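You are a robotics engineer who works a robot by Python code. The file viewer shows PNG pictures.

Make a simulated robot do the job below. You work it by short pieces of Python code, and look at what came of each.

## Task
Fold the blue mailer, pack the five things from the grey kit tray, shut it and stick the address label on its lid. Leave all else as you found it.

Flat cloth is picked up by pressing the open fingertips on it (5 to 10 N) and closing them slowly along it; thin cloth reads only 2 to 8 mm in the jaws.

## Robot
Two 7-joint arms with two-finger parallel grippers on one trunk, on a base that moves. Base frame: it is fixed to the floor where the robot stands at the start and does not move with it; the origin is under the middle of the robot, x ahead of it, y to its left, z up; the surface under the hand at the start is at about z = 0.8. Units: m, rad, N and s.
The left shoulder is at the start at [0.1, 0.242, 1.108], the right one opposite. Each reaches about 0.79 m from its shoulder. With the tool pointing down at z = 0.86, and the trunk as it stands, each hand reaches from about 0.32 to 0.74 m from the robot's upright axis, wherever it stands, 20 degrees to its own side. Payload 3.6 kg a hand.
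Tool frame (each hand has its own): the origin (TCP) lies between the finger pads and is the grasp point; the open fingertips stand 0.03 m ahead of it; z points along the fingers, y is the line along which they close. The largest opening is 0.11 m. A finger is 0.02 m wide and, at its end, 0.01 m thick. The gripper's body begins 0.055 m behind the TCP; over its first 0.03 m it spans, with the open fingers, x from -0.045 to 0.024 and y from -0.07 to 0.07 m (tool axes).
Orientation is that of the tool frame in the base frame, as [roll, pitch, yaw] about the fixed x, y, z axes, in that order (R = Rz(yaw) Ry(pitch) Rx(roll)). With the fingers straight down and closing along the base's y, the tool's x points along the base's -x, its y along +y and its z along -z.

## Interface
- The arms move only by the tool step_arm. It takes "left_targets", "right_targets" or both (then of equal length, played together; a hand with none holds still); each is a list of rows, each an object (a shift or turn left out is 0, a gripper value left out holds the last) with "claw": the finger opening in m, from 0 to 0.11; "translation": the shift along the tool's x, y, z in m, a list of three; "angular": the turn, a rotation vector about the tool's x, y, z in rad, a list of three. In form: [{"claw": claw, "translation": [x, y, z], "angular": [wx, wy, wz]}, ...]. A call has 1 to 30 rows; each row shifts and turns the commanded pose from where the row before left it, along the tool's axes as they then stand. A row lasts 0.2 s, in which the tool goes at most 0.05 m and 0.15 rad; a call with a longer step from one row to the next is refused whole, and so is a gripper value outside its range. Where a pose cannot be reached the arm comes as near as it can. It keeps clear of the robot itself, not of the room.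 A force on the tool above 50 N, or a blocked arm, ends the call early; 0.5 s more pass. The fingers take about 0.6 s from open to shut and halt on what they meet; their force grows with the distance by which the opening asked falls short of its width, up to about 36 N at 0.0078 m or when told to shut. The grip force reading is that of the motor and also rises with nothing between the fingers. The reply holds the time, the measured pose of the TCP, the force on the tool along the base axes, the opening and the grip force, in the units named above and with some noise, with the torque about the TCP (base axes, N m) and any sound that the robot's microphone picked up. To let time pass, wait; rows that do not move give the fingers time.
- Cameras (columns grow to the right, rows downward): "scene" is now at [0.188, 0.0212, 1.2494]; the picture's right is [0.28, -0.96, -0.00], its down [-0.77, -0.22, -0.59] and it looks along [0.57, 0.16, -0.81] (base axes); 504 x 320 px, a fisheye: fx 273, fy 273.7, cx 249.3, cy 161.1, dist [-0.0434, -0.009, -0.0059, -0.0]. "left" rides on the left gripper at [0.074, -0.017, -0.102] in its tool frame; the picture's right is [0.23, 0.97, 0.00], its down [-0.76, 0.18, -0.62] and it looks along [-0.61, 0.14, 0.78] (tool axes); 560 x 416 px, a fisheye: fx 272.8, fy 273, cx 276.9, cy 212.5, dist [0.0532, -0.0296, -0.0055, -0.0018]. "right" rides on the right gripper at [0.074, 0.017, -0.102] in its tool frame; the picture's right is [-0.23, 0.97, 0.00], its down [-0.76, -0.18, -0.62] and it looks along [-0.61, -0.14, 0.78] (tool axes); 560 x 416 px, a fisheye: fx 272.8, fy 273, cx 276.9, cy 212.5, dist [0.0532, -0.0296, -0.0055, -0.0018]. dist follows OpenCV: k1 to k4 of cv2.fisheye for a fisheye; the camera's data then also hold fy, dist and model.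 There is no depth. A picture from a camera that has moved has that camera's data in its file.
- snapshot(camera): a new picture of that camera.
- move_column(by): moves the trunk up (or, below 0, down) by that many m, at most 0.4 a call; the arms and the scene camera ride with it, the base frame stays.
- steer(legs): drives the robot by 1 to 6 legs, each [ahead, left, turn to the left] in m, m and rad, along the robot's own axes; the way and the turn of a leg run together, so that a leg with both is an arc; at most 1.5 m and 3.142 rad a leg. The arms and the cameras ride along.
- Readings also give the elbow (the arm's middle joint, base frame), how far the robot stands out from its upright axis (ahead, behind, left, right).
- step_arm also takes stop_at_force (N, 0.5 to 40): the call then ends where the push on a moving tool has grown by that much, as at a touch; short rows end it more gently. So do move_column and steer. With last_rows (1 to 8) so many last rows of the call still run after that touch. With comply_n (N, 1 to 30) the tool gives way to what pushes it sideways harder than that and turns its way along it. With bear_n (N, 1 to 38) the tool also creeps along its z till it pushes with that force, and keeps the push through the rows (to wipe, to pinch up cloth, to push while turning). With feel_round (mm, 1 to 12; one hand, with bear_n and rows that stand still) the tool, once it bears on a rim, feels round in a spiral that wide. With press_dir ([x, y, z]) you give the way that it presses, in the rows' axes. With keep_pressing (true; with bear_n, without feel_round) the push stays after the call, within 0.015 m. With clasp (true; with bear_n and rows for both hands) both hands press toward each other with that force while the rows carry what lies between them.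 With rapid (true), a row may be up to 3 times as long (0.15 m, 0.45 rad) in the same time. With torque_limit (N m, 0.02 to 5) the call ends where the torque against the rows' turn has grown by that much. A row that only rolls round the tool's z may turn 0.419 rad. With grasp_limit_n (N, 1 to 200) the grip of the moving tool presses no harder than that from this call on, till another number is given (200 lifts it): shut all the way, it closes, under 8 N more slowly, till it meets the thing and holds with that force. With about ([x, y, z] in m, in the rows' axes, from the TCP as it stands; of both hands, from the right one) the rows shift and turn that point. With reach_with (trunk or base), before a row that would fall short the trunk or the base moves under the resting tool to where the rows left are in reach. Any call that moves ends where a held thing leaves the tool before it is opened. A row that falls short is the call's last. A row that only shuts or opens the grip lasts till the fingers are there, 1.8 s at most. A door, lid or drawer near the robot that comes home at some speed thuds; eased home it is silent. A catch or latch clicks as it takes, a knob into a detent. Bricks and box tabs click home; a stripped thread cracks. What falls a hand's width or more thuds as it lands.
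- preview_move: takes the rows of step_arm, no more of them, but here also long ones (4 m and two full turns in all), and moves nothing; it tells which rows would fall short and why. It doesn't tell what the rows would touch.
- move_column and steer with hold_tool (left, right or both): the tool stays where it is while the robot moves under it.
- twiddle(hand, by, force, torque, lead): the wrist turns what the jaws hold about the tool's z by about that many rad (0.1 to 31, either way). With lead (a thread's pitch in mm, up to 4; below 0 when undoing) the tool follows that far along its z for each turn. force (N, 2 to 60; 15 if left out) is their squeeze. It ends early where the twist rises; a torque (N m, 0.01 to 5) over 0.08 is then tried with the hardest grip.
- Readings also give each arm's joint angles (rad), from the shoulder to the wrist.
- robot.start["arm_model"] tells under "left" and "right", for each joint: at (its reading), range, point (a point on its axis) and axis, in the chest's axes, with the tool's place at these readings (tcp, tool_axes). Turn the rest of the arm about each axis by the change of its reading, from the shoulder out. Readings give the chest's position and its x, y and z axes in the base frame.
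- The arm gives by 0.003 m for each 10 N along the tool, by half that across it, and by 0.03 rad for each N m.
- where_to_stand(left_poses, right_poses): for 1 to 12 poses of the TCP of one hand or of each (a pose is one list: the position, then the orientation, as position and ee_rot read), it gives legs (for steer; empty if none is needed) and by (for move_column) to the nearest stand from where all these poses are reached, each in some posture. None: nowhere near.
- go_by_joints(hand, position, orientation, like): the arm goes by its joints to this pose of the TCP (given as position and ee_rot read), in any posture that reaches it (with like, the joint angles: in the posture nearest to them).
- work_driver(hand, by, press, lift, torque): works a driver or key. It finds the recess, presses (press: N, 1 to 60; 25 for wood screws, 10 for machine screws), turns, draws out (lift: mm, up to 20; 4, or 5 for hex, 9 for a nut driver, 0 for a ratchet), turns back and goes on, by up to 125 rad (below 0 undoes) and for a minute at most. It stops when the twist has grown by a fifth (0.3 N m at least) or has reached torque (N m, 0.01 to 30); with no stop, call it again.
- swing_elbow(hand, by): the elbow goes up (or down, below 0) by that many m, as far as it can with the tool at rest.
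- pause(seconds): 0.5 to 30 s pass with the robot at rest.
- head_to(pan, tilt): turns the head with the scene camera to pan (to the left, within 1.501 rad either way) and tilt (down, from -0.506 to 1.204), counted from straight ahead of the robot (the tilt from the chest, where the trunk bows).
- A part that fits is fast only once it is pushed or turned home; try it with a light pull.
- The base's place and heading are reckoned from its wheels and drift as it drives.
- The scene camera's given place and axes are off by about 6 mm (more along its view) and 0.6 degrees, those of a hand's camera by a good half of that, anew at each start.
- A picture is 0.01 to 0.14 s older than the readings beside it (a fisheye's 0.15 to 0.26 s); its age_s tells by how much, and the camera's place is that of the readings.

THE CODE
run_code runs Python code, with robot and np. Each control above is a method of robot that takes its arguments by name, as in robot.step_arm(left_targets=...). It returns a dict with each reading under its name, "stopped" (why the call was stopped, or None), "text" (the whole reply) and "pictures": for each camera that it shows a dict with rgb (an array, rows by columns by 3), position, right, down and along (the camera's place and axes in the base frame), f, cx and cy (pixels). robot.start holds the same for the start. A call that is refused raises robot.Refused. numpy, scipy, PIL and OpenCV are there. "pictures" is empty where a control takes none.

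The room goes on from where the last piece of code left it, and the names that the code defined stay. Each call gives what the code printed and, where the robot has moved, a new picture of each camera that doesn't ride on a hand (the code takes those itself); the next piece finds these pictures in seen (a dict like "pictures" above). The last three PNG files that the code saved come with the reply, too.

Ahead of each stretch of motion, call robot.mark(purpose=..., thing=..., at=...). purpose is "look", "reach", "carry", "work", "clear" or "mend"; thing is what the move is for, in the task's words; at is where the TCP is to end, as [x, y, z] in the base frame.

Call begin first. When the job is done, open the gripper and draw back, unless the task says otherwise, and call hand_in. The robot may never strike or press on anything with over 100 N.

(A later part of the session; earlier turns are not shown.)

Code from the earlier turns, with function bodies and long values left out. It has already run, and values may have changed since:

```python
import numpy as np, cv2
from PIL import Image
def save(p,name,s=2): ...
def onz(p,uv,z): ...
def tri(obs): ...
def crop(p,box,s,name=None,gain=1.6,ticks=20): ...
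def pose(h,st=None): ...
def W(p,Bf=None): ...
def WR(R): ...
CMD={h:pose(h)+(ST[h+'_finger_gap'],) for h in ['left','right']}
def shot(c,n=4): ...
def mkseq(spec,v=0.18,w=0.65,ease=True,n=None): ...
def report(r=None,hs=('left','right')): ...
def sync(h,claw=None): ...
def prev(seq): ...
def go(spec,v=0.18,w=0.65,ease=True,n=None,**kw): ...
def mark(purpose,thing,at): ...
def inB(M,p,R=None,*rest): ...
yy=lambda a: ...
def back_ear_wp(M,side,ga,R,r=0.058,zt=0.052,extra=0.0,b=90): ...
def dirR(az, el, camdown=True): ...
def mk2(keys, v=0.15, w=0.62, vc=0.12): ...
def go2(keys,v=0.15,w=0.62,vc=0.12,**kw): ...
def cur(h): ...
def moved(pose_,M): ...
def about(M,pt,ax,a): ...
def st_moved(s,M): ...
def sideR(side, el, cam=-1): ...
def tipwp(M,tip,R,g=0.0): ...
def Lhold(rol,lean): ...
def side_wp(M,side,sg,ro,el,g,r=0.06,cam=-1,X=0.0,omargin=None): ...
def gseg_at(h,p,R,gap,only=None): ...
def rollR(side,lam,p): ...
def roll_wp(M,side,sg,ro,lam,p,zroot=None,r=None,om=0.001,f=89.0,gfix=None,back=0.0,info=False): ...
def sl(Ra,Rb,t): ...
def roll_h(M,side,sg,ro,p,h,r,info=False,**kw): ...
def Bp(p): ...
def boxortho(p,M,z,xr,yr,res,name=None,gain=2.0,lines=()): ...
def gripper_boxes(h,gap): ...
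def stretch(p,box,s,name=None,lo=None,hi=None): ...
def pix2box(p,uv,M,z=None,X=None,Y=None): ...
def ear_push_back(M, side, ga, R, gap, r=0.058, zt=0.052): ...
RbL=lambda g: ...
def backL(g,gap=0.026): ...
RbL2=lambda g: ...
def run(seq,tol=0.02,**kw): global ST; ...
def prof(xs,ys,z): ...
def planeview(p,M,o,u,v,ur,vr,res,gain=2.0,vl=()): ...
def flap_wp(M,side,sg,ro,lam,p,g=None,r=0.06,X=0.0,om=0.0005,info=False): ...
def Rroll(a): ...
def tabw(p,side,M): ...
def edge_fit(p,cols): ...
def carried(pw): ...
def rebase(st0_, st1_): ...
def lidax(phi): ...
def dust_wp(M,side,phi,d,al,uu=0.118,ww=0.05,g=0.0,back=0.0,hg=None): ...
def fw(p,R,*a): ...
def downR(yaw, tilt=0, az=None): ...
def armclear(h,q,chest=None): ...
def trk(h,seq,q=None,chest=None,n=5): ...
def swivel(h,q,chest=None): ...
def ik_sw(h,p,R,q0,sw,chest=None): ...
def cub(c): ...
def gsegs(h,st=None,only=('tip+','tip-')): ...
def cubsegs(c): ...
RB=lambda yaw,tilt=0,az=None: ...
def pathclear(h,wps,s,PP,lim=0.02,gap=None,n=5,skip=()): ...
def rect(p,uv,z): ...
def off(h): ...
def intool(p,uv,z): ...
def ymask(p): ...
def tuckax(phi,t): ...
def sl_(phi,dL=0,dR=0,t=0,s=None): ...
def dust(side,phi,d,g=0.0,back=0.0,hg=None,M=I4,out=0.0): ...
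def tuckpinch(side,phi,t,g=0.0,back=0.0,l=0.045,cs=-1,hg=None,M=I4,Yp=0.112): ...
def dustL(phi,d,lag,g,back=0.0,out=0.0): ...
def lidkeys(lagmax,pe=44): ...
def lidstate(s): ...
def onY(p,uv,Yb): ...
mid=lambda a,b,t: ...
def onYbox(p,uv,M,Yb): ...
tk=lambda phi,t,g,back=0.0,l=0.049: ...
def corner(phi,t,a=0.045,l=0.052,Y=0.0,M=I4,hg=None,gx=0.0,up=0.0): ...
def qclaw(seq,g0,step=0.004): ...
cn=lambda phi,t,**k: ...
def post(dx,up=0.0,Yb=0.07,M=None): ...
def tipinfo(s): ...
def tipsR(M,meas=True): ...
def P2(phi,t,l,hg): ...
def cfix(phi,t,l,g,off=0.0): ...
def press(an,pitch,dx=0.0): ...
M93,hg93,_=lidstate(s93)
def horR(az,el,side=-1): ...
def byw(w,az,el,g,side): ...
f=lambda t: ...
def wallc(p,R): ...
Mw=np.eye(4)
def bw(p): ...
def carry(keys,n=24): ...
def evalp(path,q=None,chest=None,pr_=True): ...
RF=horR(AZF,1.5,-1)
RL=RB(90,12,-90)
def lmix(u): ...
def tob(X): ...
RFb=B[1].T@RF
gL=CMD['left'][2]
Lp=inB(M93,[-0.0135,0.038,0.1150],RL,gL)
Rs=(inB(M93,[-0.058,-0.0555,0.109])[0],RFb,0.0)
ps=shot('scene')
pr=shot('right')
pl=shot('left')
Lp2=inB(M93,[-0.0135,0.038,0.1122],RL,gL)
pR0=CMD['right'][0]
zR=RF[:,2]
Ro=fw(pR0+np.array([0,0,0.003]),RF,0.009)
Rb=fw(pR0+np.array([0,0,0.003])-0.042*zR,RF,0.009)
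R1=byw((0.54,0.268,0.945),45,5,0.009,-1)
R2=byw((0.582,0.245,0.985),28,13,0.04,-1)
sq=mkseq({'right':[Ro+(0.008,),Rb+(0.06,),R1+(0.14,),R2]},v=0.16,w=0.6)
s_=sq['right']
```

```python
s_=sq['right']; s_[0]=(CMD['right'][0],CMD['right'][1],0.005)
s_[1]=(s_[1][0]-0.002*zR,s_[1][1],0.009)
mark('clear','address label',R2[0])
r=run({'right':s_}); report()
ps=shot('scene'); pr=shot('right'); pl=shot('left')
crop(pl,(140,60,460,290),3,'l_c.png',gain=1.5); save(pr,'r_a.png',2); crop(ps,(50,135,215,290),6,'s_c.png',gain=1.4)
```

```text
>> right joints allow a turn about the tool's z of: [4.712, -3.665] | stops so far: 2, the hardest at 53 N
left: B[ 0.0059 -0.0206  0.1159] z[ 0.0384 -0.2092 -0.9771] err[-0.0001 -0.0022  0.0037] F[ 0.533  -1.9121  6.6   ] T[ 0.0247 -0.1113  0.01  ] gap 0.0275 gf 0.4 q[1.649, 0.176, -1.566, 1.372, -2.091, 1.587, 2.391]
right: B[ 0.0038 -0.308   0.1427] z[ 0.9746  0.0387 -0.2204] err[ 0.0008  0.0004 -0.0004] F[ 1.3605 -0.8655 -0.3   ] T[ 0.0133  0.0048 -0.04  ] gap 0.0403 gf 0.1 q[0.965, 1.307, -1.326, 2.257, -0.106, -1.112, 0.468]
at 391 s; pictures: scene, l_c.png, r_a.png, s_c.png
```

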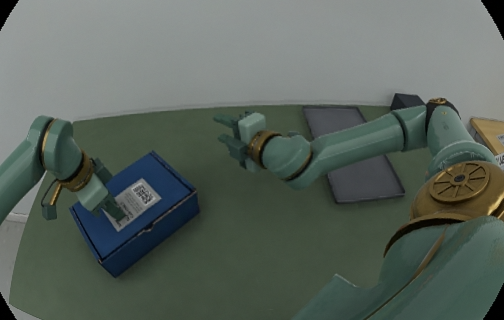

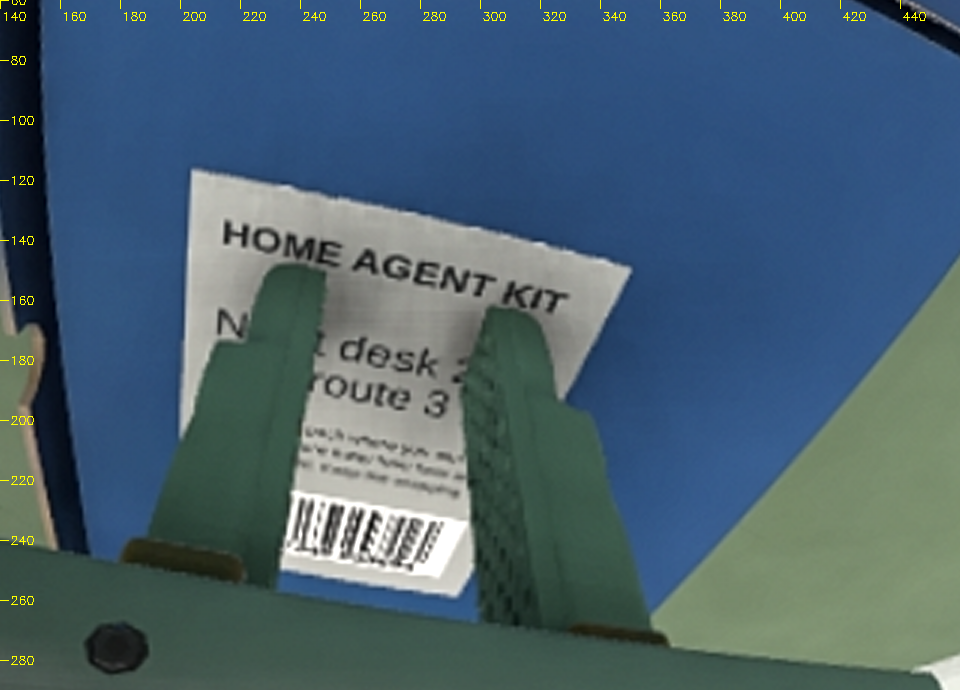

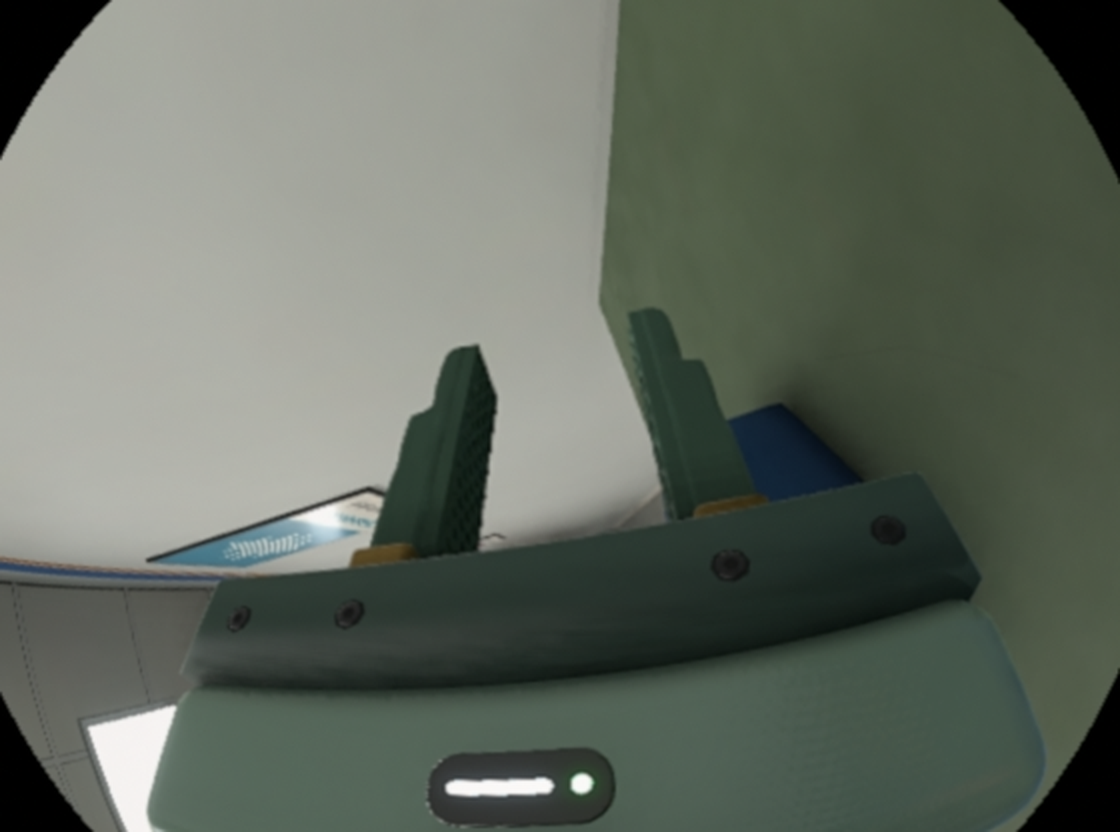

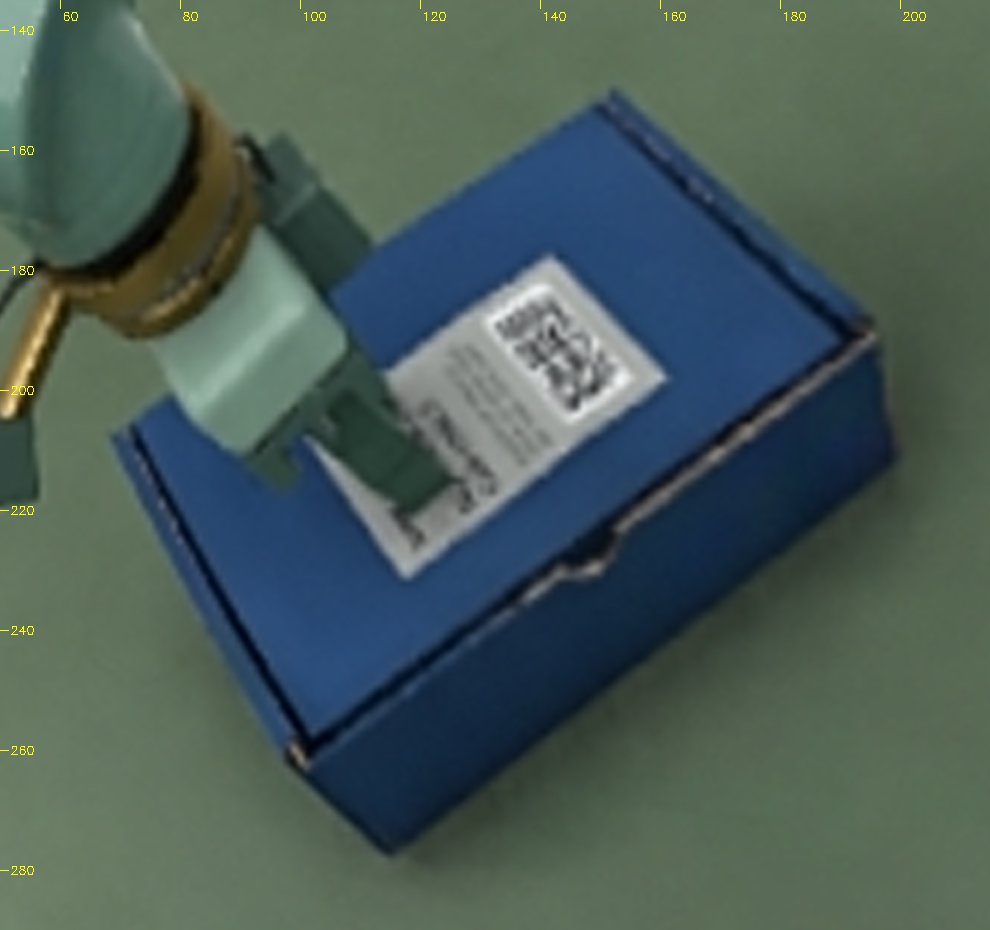

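```python
zl=Mw[2,3]+0.0847
for uv in [(118,231.5),(141.7,177.3),(161.3,198)]: print(np.round(tob(np.array(onz(ps,uv,zl)).ravel()),4))
def Lrow(x,y,z): 
    a=inB(M93,[x,y,z],RL,gL); return (W(a[0]),WR(a[1]),gL)
xs=-0.0135
mark('work','address label',inB(M93,[xs,-0.042,0.109])[0])
r=run({'left':[Lrow(xs,0.038,0.1105),Lrow(xs,0.038,0.109),Lrow(xs,0.038,0.109)]}); report(hs=['left'])
y0=0.038
for y1 in (-0.002,-0.042):
    s_=[Lrow(xs,y0,0.117),Lrow(xs,y0-0.002,0.124),Lrow(xs,(y0+y1)/2,0.126),Lrow(xs,y1+0.003,0.123),Lrow(xs,y1,0.118),Lrow(xs,y1,0.113),Lrow(xs,y1,0.109),Lrow(xs,y1,0.109)]
    r=run({'left':s_}); report(hs=['left']); print(np.round(tob(pose('left')[0]),4)); y0=y1
    if r['stopped']: break
ps=shot('scene'); pl=shot('left')
crop(pl,(140,0,460,290),3,'l_c.png',gain=1.5); crop(ps,(50,135,215,290),6,'s_c.png',gain=1.4)
```

```text
[-0.0566  0.0524  0.0847]
[ 0.0249 -0.0604  0.0847]
[-0.0535 -0.0603  0.0847]
  >> left joints allow a turn about the tool's z of: [5.411, -0.873] | stops so far: 2, the hardest at 53 N
left: B[ 0.0058 -0.0206  0.1157] z[ 0.0411 -0.2069 -0.9775] err[-0.0002 -0.0022  0.0067] F[-0.6087 -0.8182 15.6   ] T[ 0.0262 -0.1784 -0.02  ] gap 0.0281 gf 0.3 q[1.648, 0.175, -1.566, 1.372, -2.093, 1.583, 2.393]
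  >> left joints allow a turn about the tool's z of: [5.411, -0.698] | stops so far: 2, the hardest at 53 N
left: B[ 0.0119 -0.0595  0.1155] z[ 0.0382 -0.2092 -0.9771] err[ 0.0007 -0.0014  0.0065] F[-0.39   -0.5899 14.4   ] T[ 0.0719 -0.2221  0.01  ] gap 0.0276 gf 0.0 q[1.649, 0.044, -1.566, 1.222, -2.084, 1.583, 2.374]
[-0.013  -0.0035  0.1155]
  >> left joints allow a turn about the tool's z of: [5.411, -0.698] | stops so far: 2, the hardest at 53 N
left: B[ 0.0185 -0.101   0.1157] z[ 0.0386 -0.2091 -0.9771] err[ 0.0021 -0.0033  0.0067] F[ 0.076   0.6279 14.1   ] T[ 0.099 -0.235  0.01 ] gap 0.0277 gf 0.5 q[1.651, -0.108, -1.567, 1.033, -2.073, 1.581, 2.337]
[-0.0118 -0.0455  0.1157]
at 395 s; pictures: scene, l_c.png, s_c.png
```

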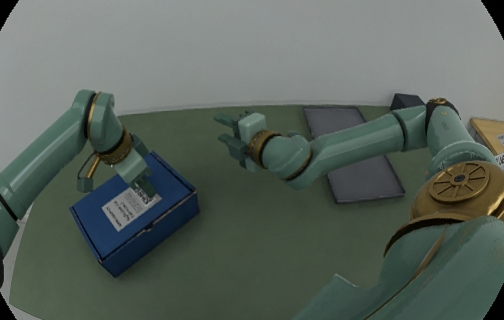

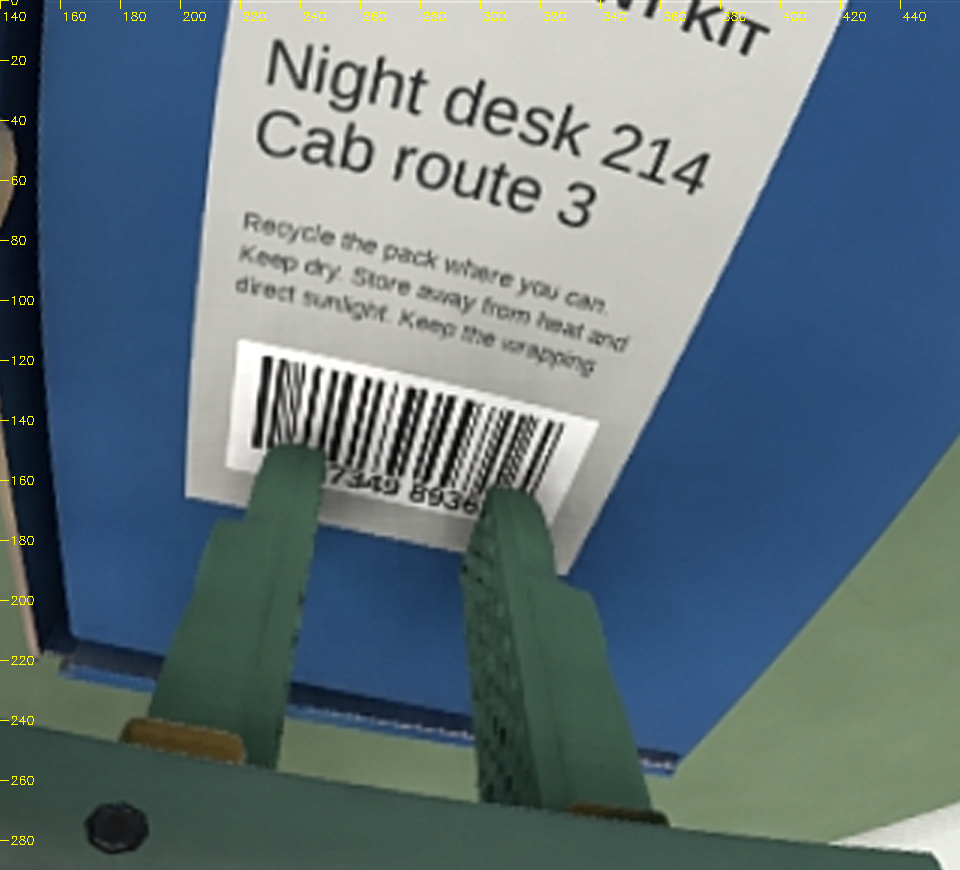

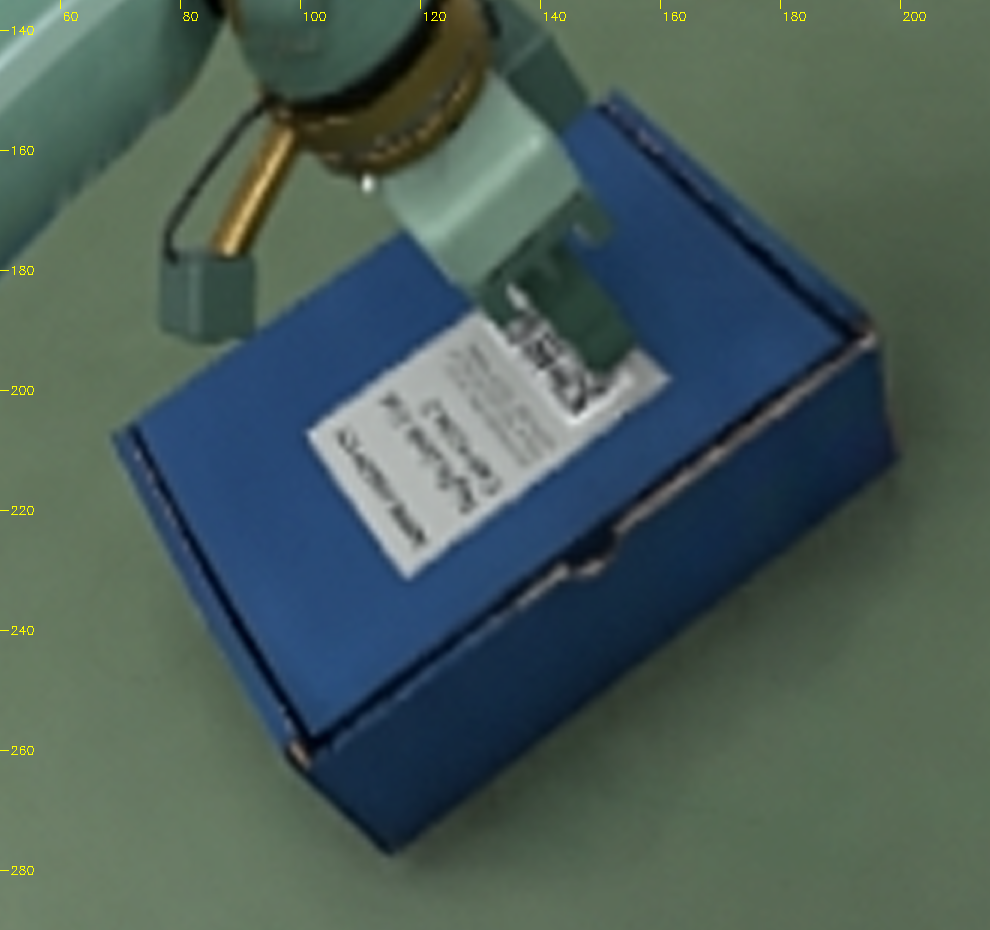

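```python
ps_before=ps
mark('work','address label',inB(M93,[xs,-0.017,0.115])[0])
r=run({'left':[Lrow(xs,-0.042,0.1135)]}); report(hs=['left'])
r=run({'left':[Lrow(xs,y,0.1135) for y in (-0.040,-0.035,-0.029,-0.023,-0.017)]},bear_n=2.5); report(hs=['left']); print(r['text'][:400])
print(np.round(tob(pose('left')[0]),4))
ps=shot('scene'); pl=shot('left')
crop(pl,(140,0,460,290),3,'l_c.png',gain=1.5); crop(ps,(50,135,215,290),6,'s_c.png',gain=1.4)
```

```text
>> left joints allow a turn about the tool's z of: [5.411, -0.698] | stops so far: 2, the hardest at 53 N
left: B[ 0.0187 -0.1011  0.1158] z[ 0.0364 -0.2075 -0.9776] err[ 0.0023 -0.0034  0.0023] F[-0.4851 -0.3235  6.9   ] T[ 0.0609 -0.1284  0.01  ] gap 0.0277 gf 0.0 q[1.655, -0.108, -1.567, 1.035, -2.072, 1.585, 2.337]
  >> left joints allow a turn about the tool's z of: [5.411, -0.698] | stops so far: 2, the hardest at 53 N
left: B[ 0.0132 -0.077   0.1166] z[ 0.0335 -0.2118 -0.9767] err[ 0.     -0.0041  0.0031] F[ 1.4083 -3.1011  5.7   ] T[-0.0604 -0.1042 -0.05  ] gap 0.0277 gf 0.6 q[1.651, -0.016, -1.566, 1.154, -2.077, 1.581, 2.363]
time_s: 397.1
left_position: [0.6556, 0.5454, 0.9158]
left_ee_rot: [3.135, 0.216, 2.139]
left_wrist_force: [2.6, -2.2, 5.7]
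left_torque: [-0.01, -0.12, -0.05]
left_finger_gap: 0.0277
left_grasp_force: 0.6
left_joint angles: [1.651, -0.016, -1.566, 1.154, -2.077, 1.581, 2.363]
left_elbow: [0.3939, 0.7396, 1.1174]
right_position: [0.7475, 0.3337, 0.9427]
right_ee_rot: [-1.793, -0.004, -1.088]
right_
[-0.014  -0.021   0.1166]
at 397 s; pictures: scene, l_c.png, s_c.png
```

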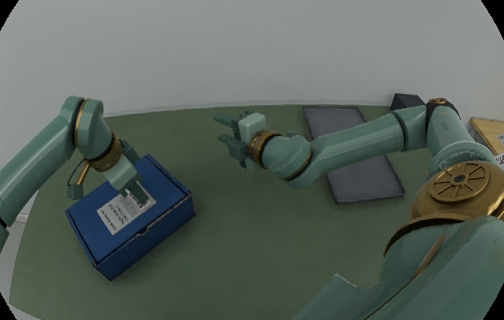

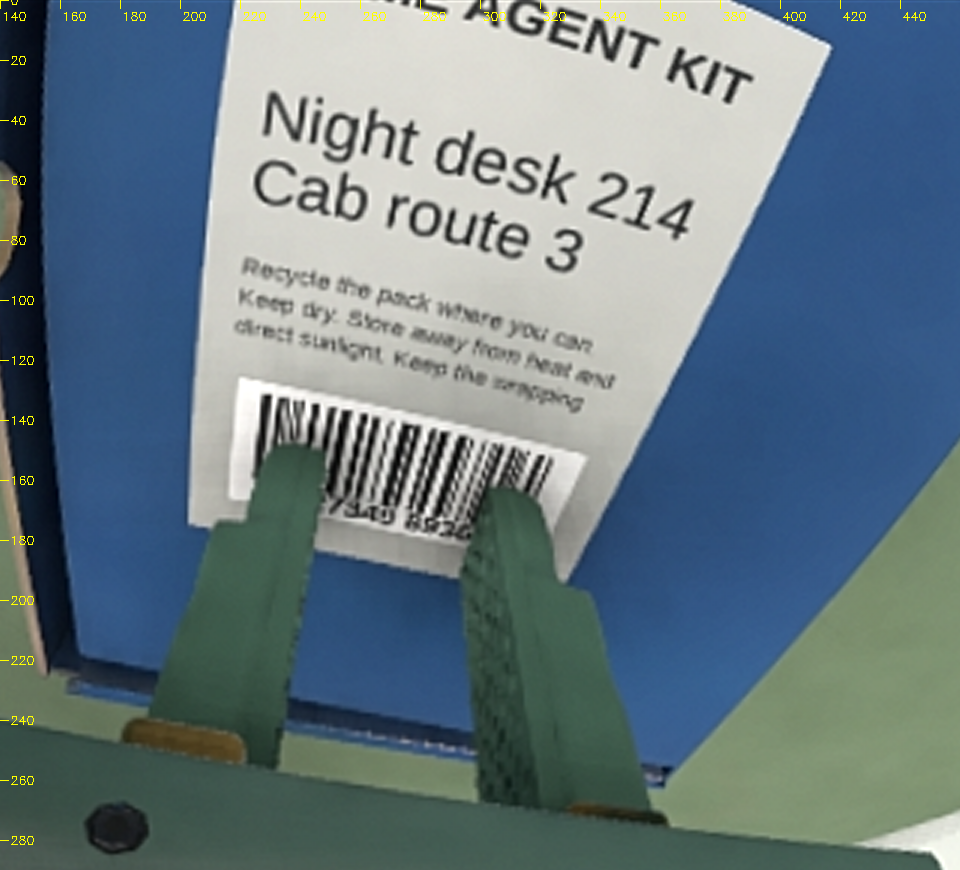

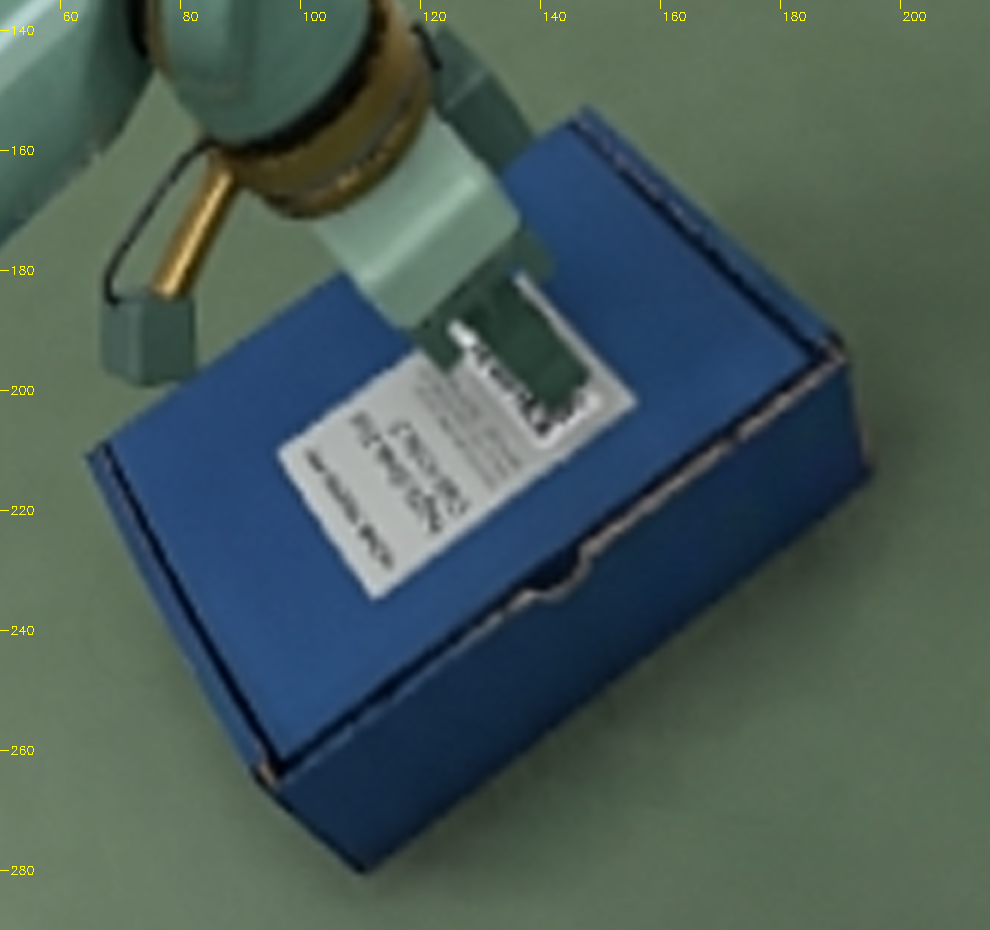

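```python
sync('left',gL); pc=tob(CMD['left'][0]); print(pc)
Lup=inB(M93,[pc[0],pc[1],0.135],RL,gL,0.08); Lend=inB(M93,[-0.02,0.10,0.25],RL,0.07)
o=trk('left',[Lup[:3],Lend])
sq=mkseq({'left':[Lup,Lend]},v=0.16); sq['left']=qclaw(sq['left'],gL)
assert prev(sq)
mark('clear','address label',Lend[0])
r=run(sq); report()
ps=shot('scene'); pl=shot('left')
save(pl,'l_a.png',2); crop(ps,(40,135,215,295),6,'s_c.png',gain=1.4); save(ps,'s_a.png',2)
```

```text
[-0.014  -0.021   0.1166]
   [ 1.69 -0.02 -1.56  1.15 -2.06  1.62  2.35] err 0.0 elbow [0.395 0.742 1.126] d 0.535 sheet 0.748
   [ 1.9   0.37 -1.49  1.54 -1.96  1.82  2.29] err 0.0 elbow [0.33  0.843 1.192] d 0.471 sheet 0.82
preview 8 rows: every row is in reach
  >> left joints allow a turn about the tool's z of: [5.236, -1.047] | stops so far: 2, the hardest at 53 N
left: B[-0.0054  0.0427  0.2501] z[ 0.0243 -0.2071 -0.978 ] err[0.003  0.0004 0.0001] F[ 1.2129 -0.2424 -0.2   ] T[-0.0224 -0.0005  0.02  ] gap 0.0697 gf 0.1 q[1.899, 0.36, -1.491, 1.522, -1.951, 1.822, 2.283]
right: B[ 0.0058 -0.3077  0.1433] z[ 0.9746  0.0387 -0.2204] err[0.0028 0.0007 0.0002] F[-0.1475  0.6231  0.    ] T[-0.0048  0.0133  0.02  ] gap 0.0403 gf 0.1 q[0.965, 1.307, -1.326, 2.255, -0.108, -1.11, 0.469]
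at 399 s; pictures: scene, l_a.png, s_c.png, s_a.png
```

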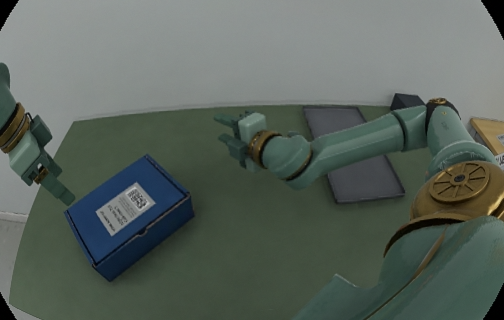

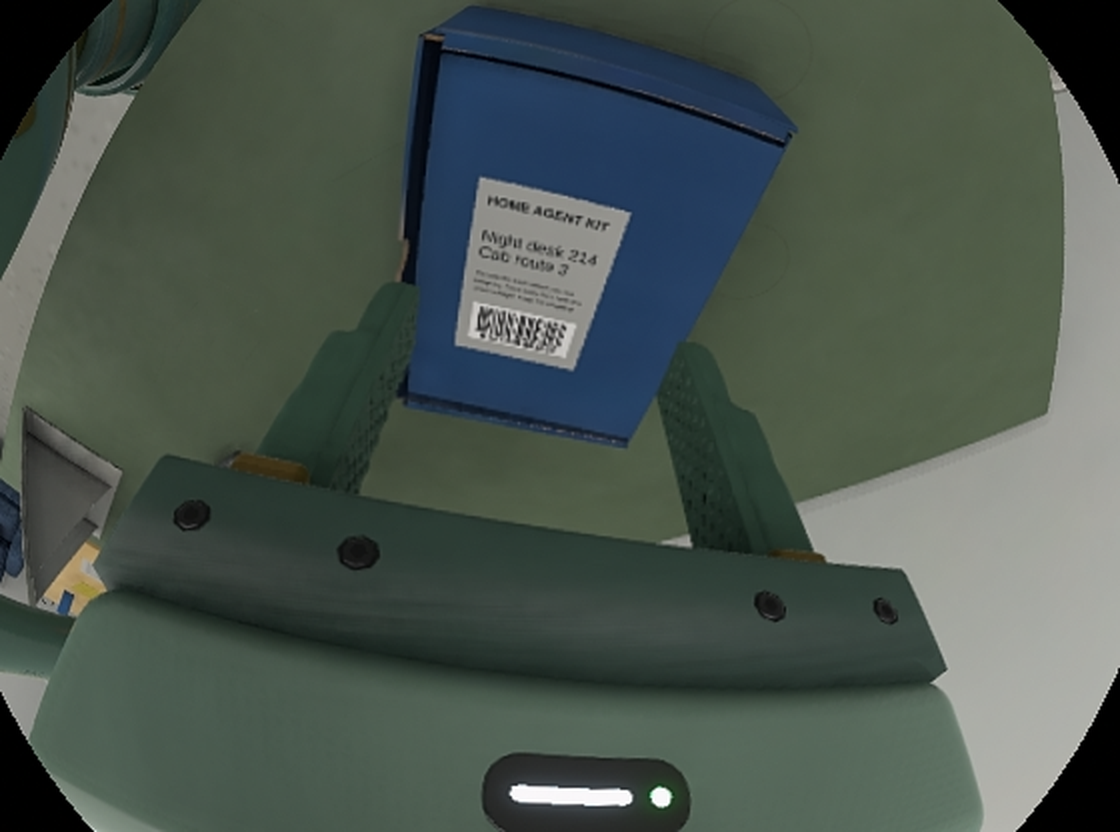

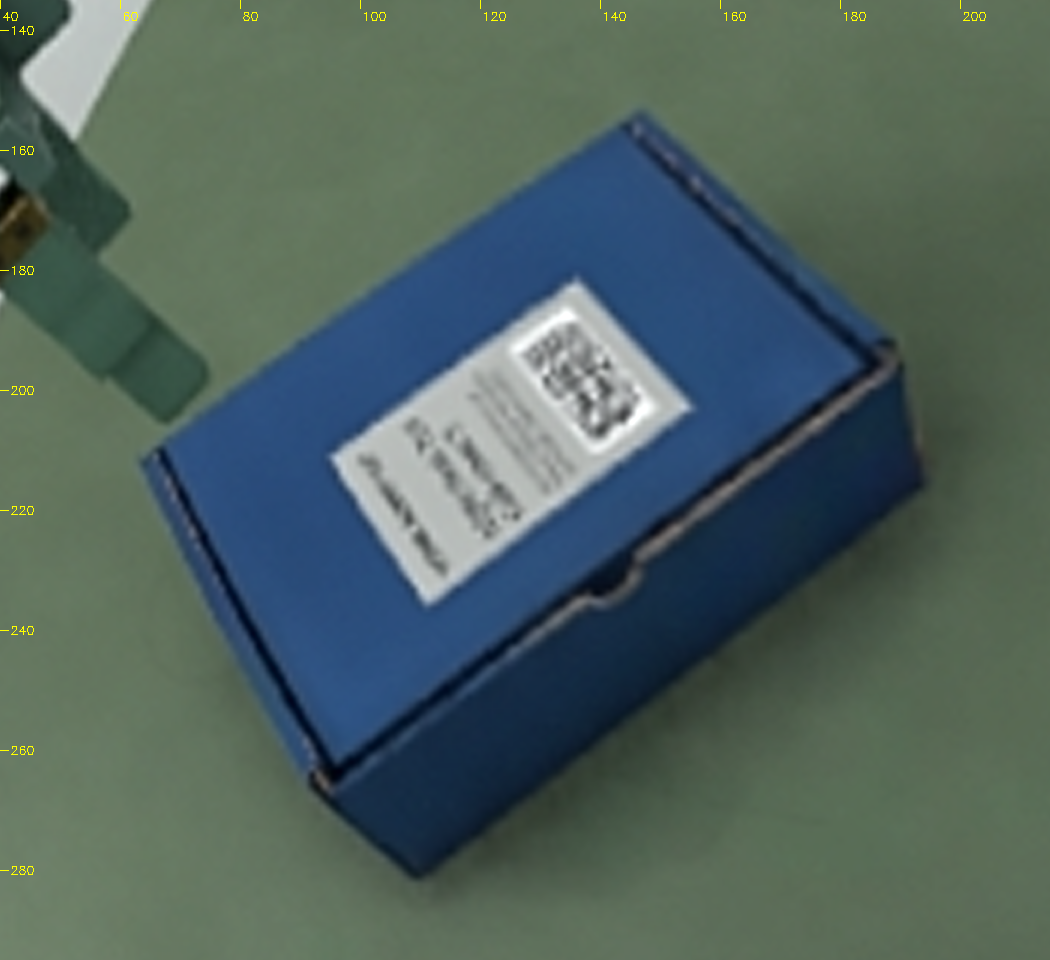

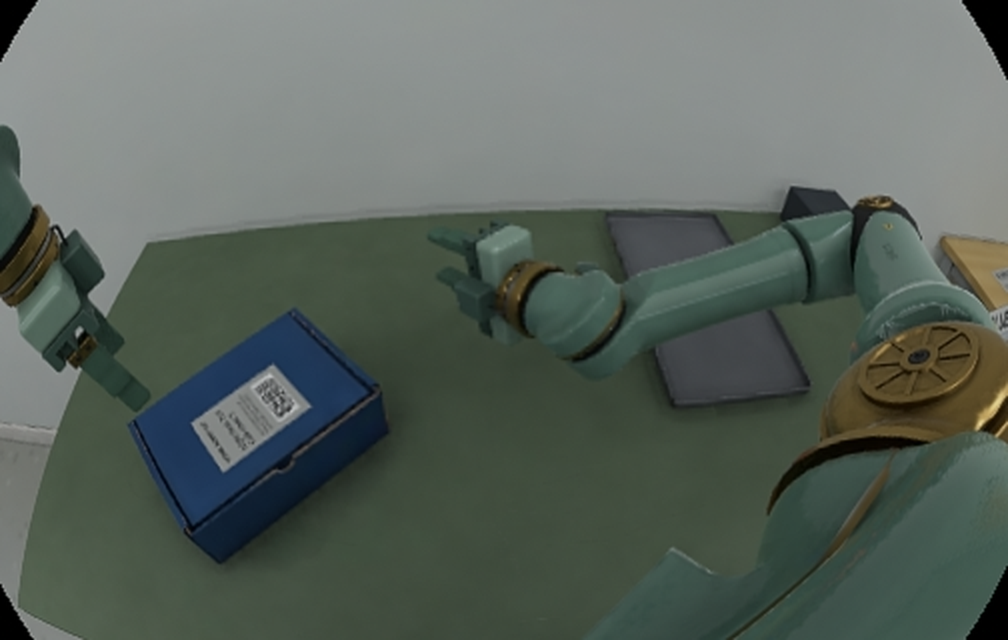

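```python
# label corners by triangulation (scene + left hand camera), in the old box frame
pairs=[((111.3,235.8),(240,88.7)),((95,211.2),(315.5,106)),((136.2,181.3),(288,185)),((155.5,202.8),(227.3,172.3))]
C=[]
for a,b in pairs:
    X,res=tri([(ps,a),(pl,b)]); C.append(tob(X)); print(np.round(tob(X),4),res)
C=np.array(C); print('sides',np.round(np.linalg.norm(C-np.roll(C,1,0),axis=1),4))
# lid corners and front wall top
for nm,a,b in [('lid front-left',(95.5,262.3),(220.5,26.5)),('lid back-left',(67,210.5),(392.5,72.5))]:
    X,res=tri([(ps,a),(pl,b)]); print(nm,np.round(tob(X),4),res)
crop(pl,(190,0,410,230),4.5,'l_c.png',gain=1.8,ticks=10)
a_=crop(ps,(290,80,504,215),4,None,gain=1.4); b_=crop(seen['scene'],(290,80,504,215),4,None,gain=1.4)
Image.fromarray(a_).save('s_c.png')
```

```text
[-0.0527  0.0689  0.0819] [array([ 0., -0.]), array([-0., -0.])]
[0.0235 0.0698 0.0836] [array([-0. ,  0.2]), array([0.1, 0.4])]
[ 0.0261 -0.0452  0.0827] [array([-0. ,  0.1]), array([0.1, 0.2])]
[-0.052  -0.0452  0.0816] [array([ 0., -0.]), array([-0., -0.])]
sides [0.1141 0.0763 0.115  0.0781]
lid front-left [-0.0799  0.127   0.0821] [array([-0.,  0.]), array([0., 0.])]
lid back-left [0.0826 0.1282 0.0793] [array([ 0. , -0.2]), array([-0.1, -0.4])]
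at 399 s; pictures: l_c.png, s_c.png
```

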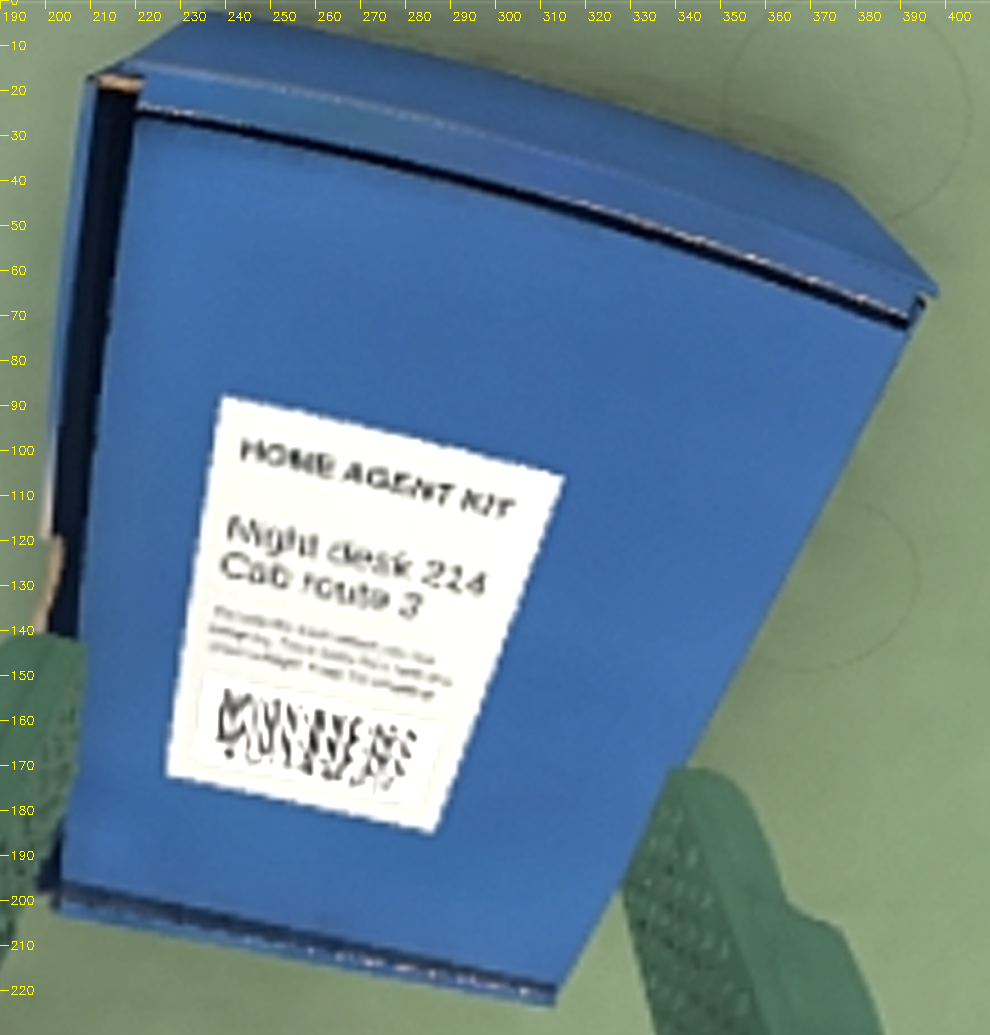

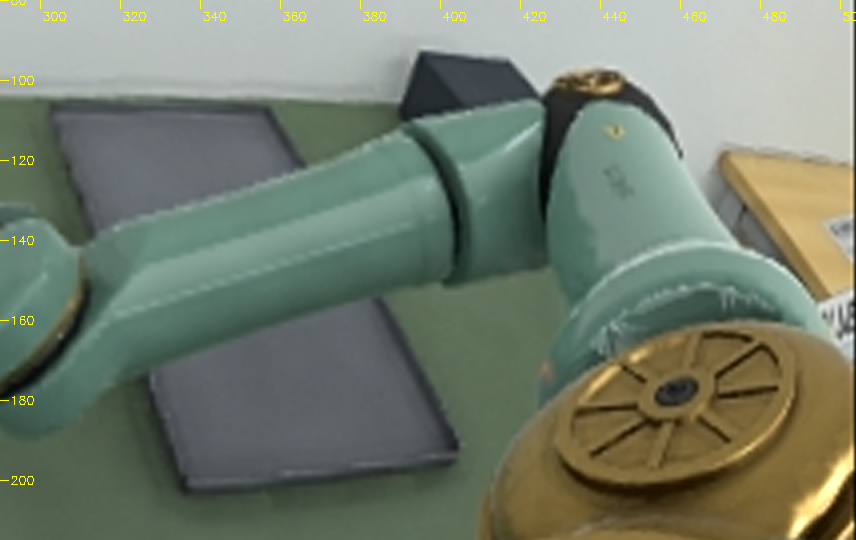

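Request:
hand_in()

```text
Handed in.
```

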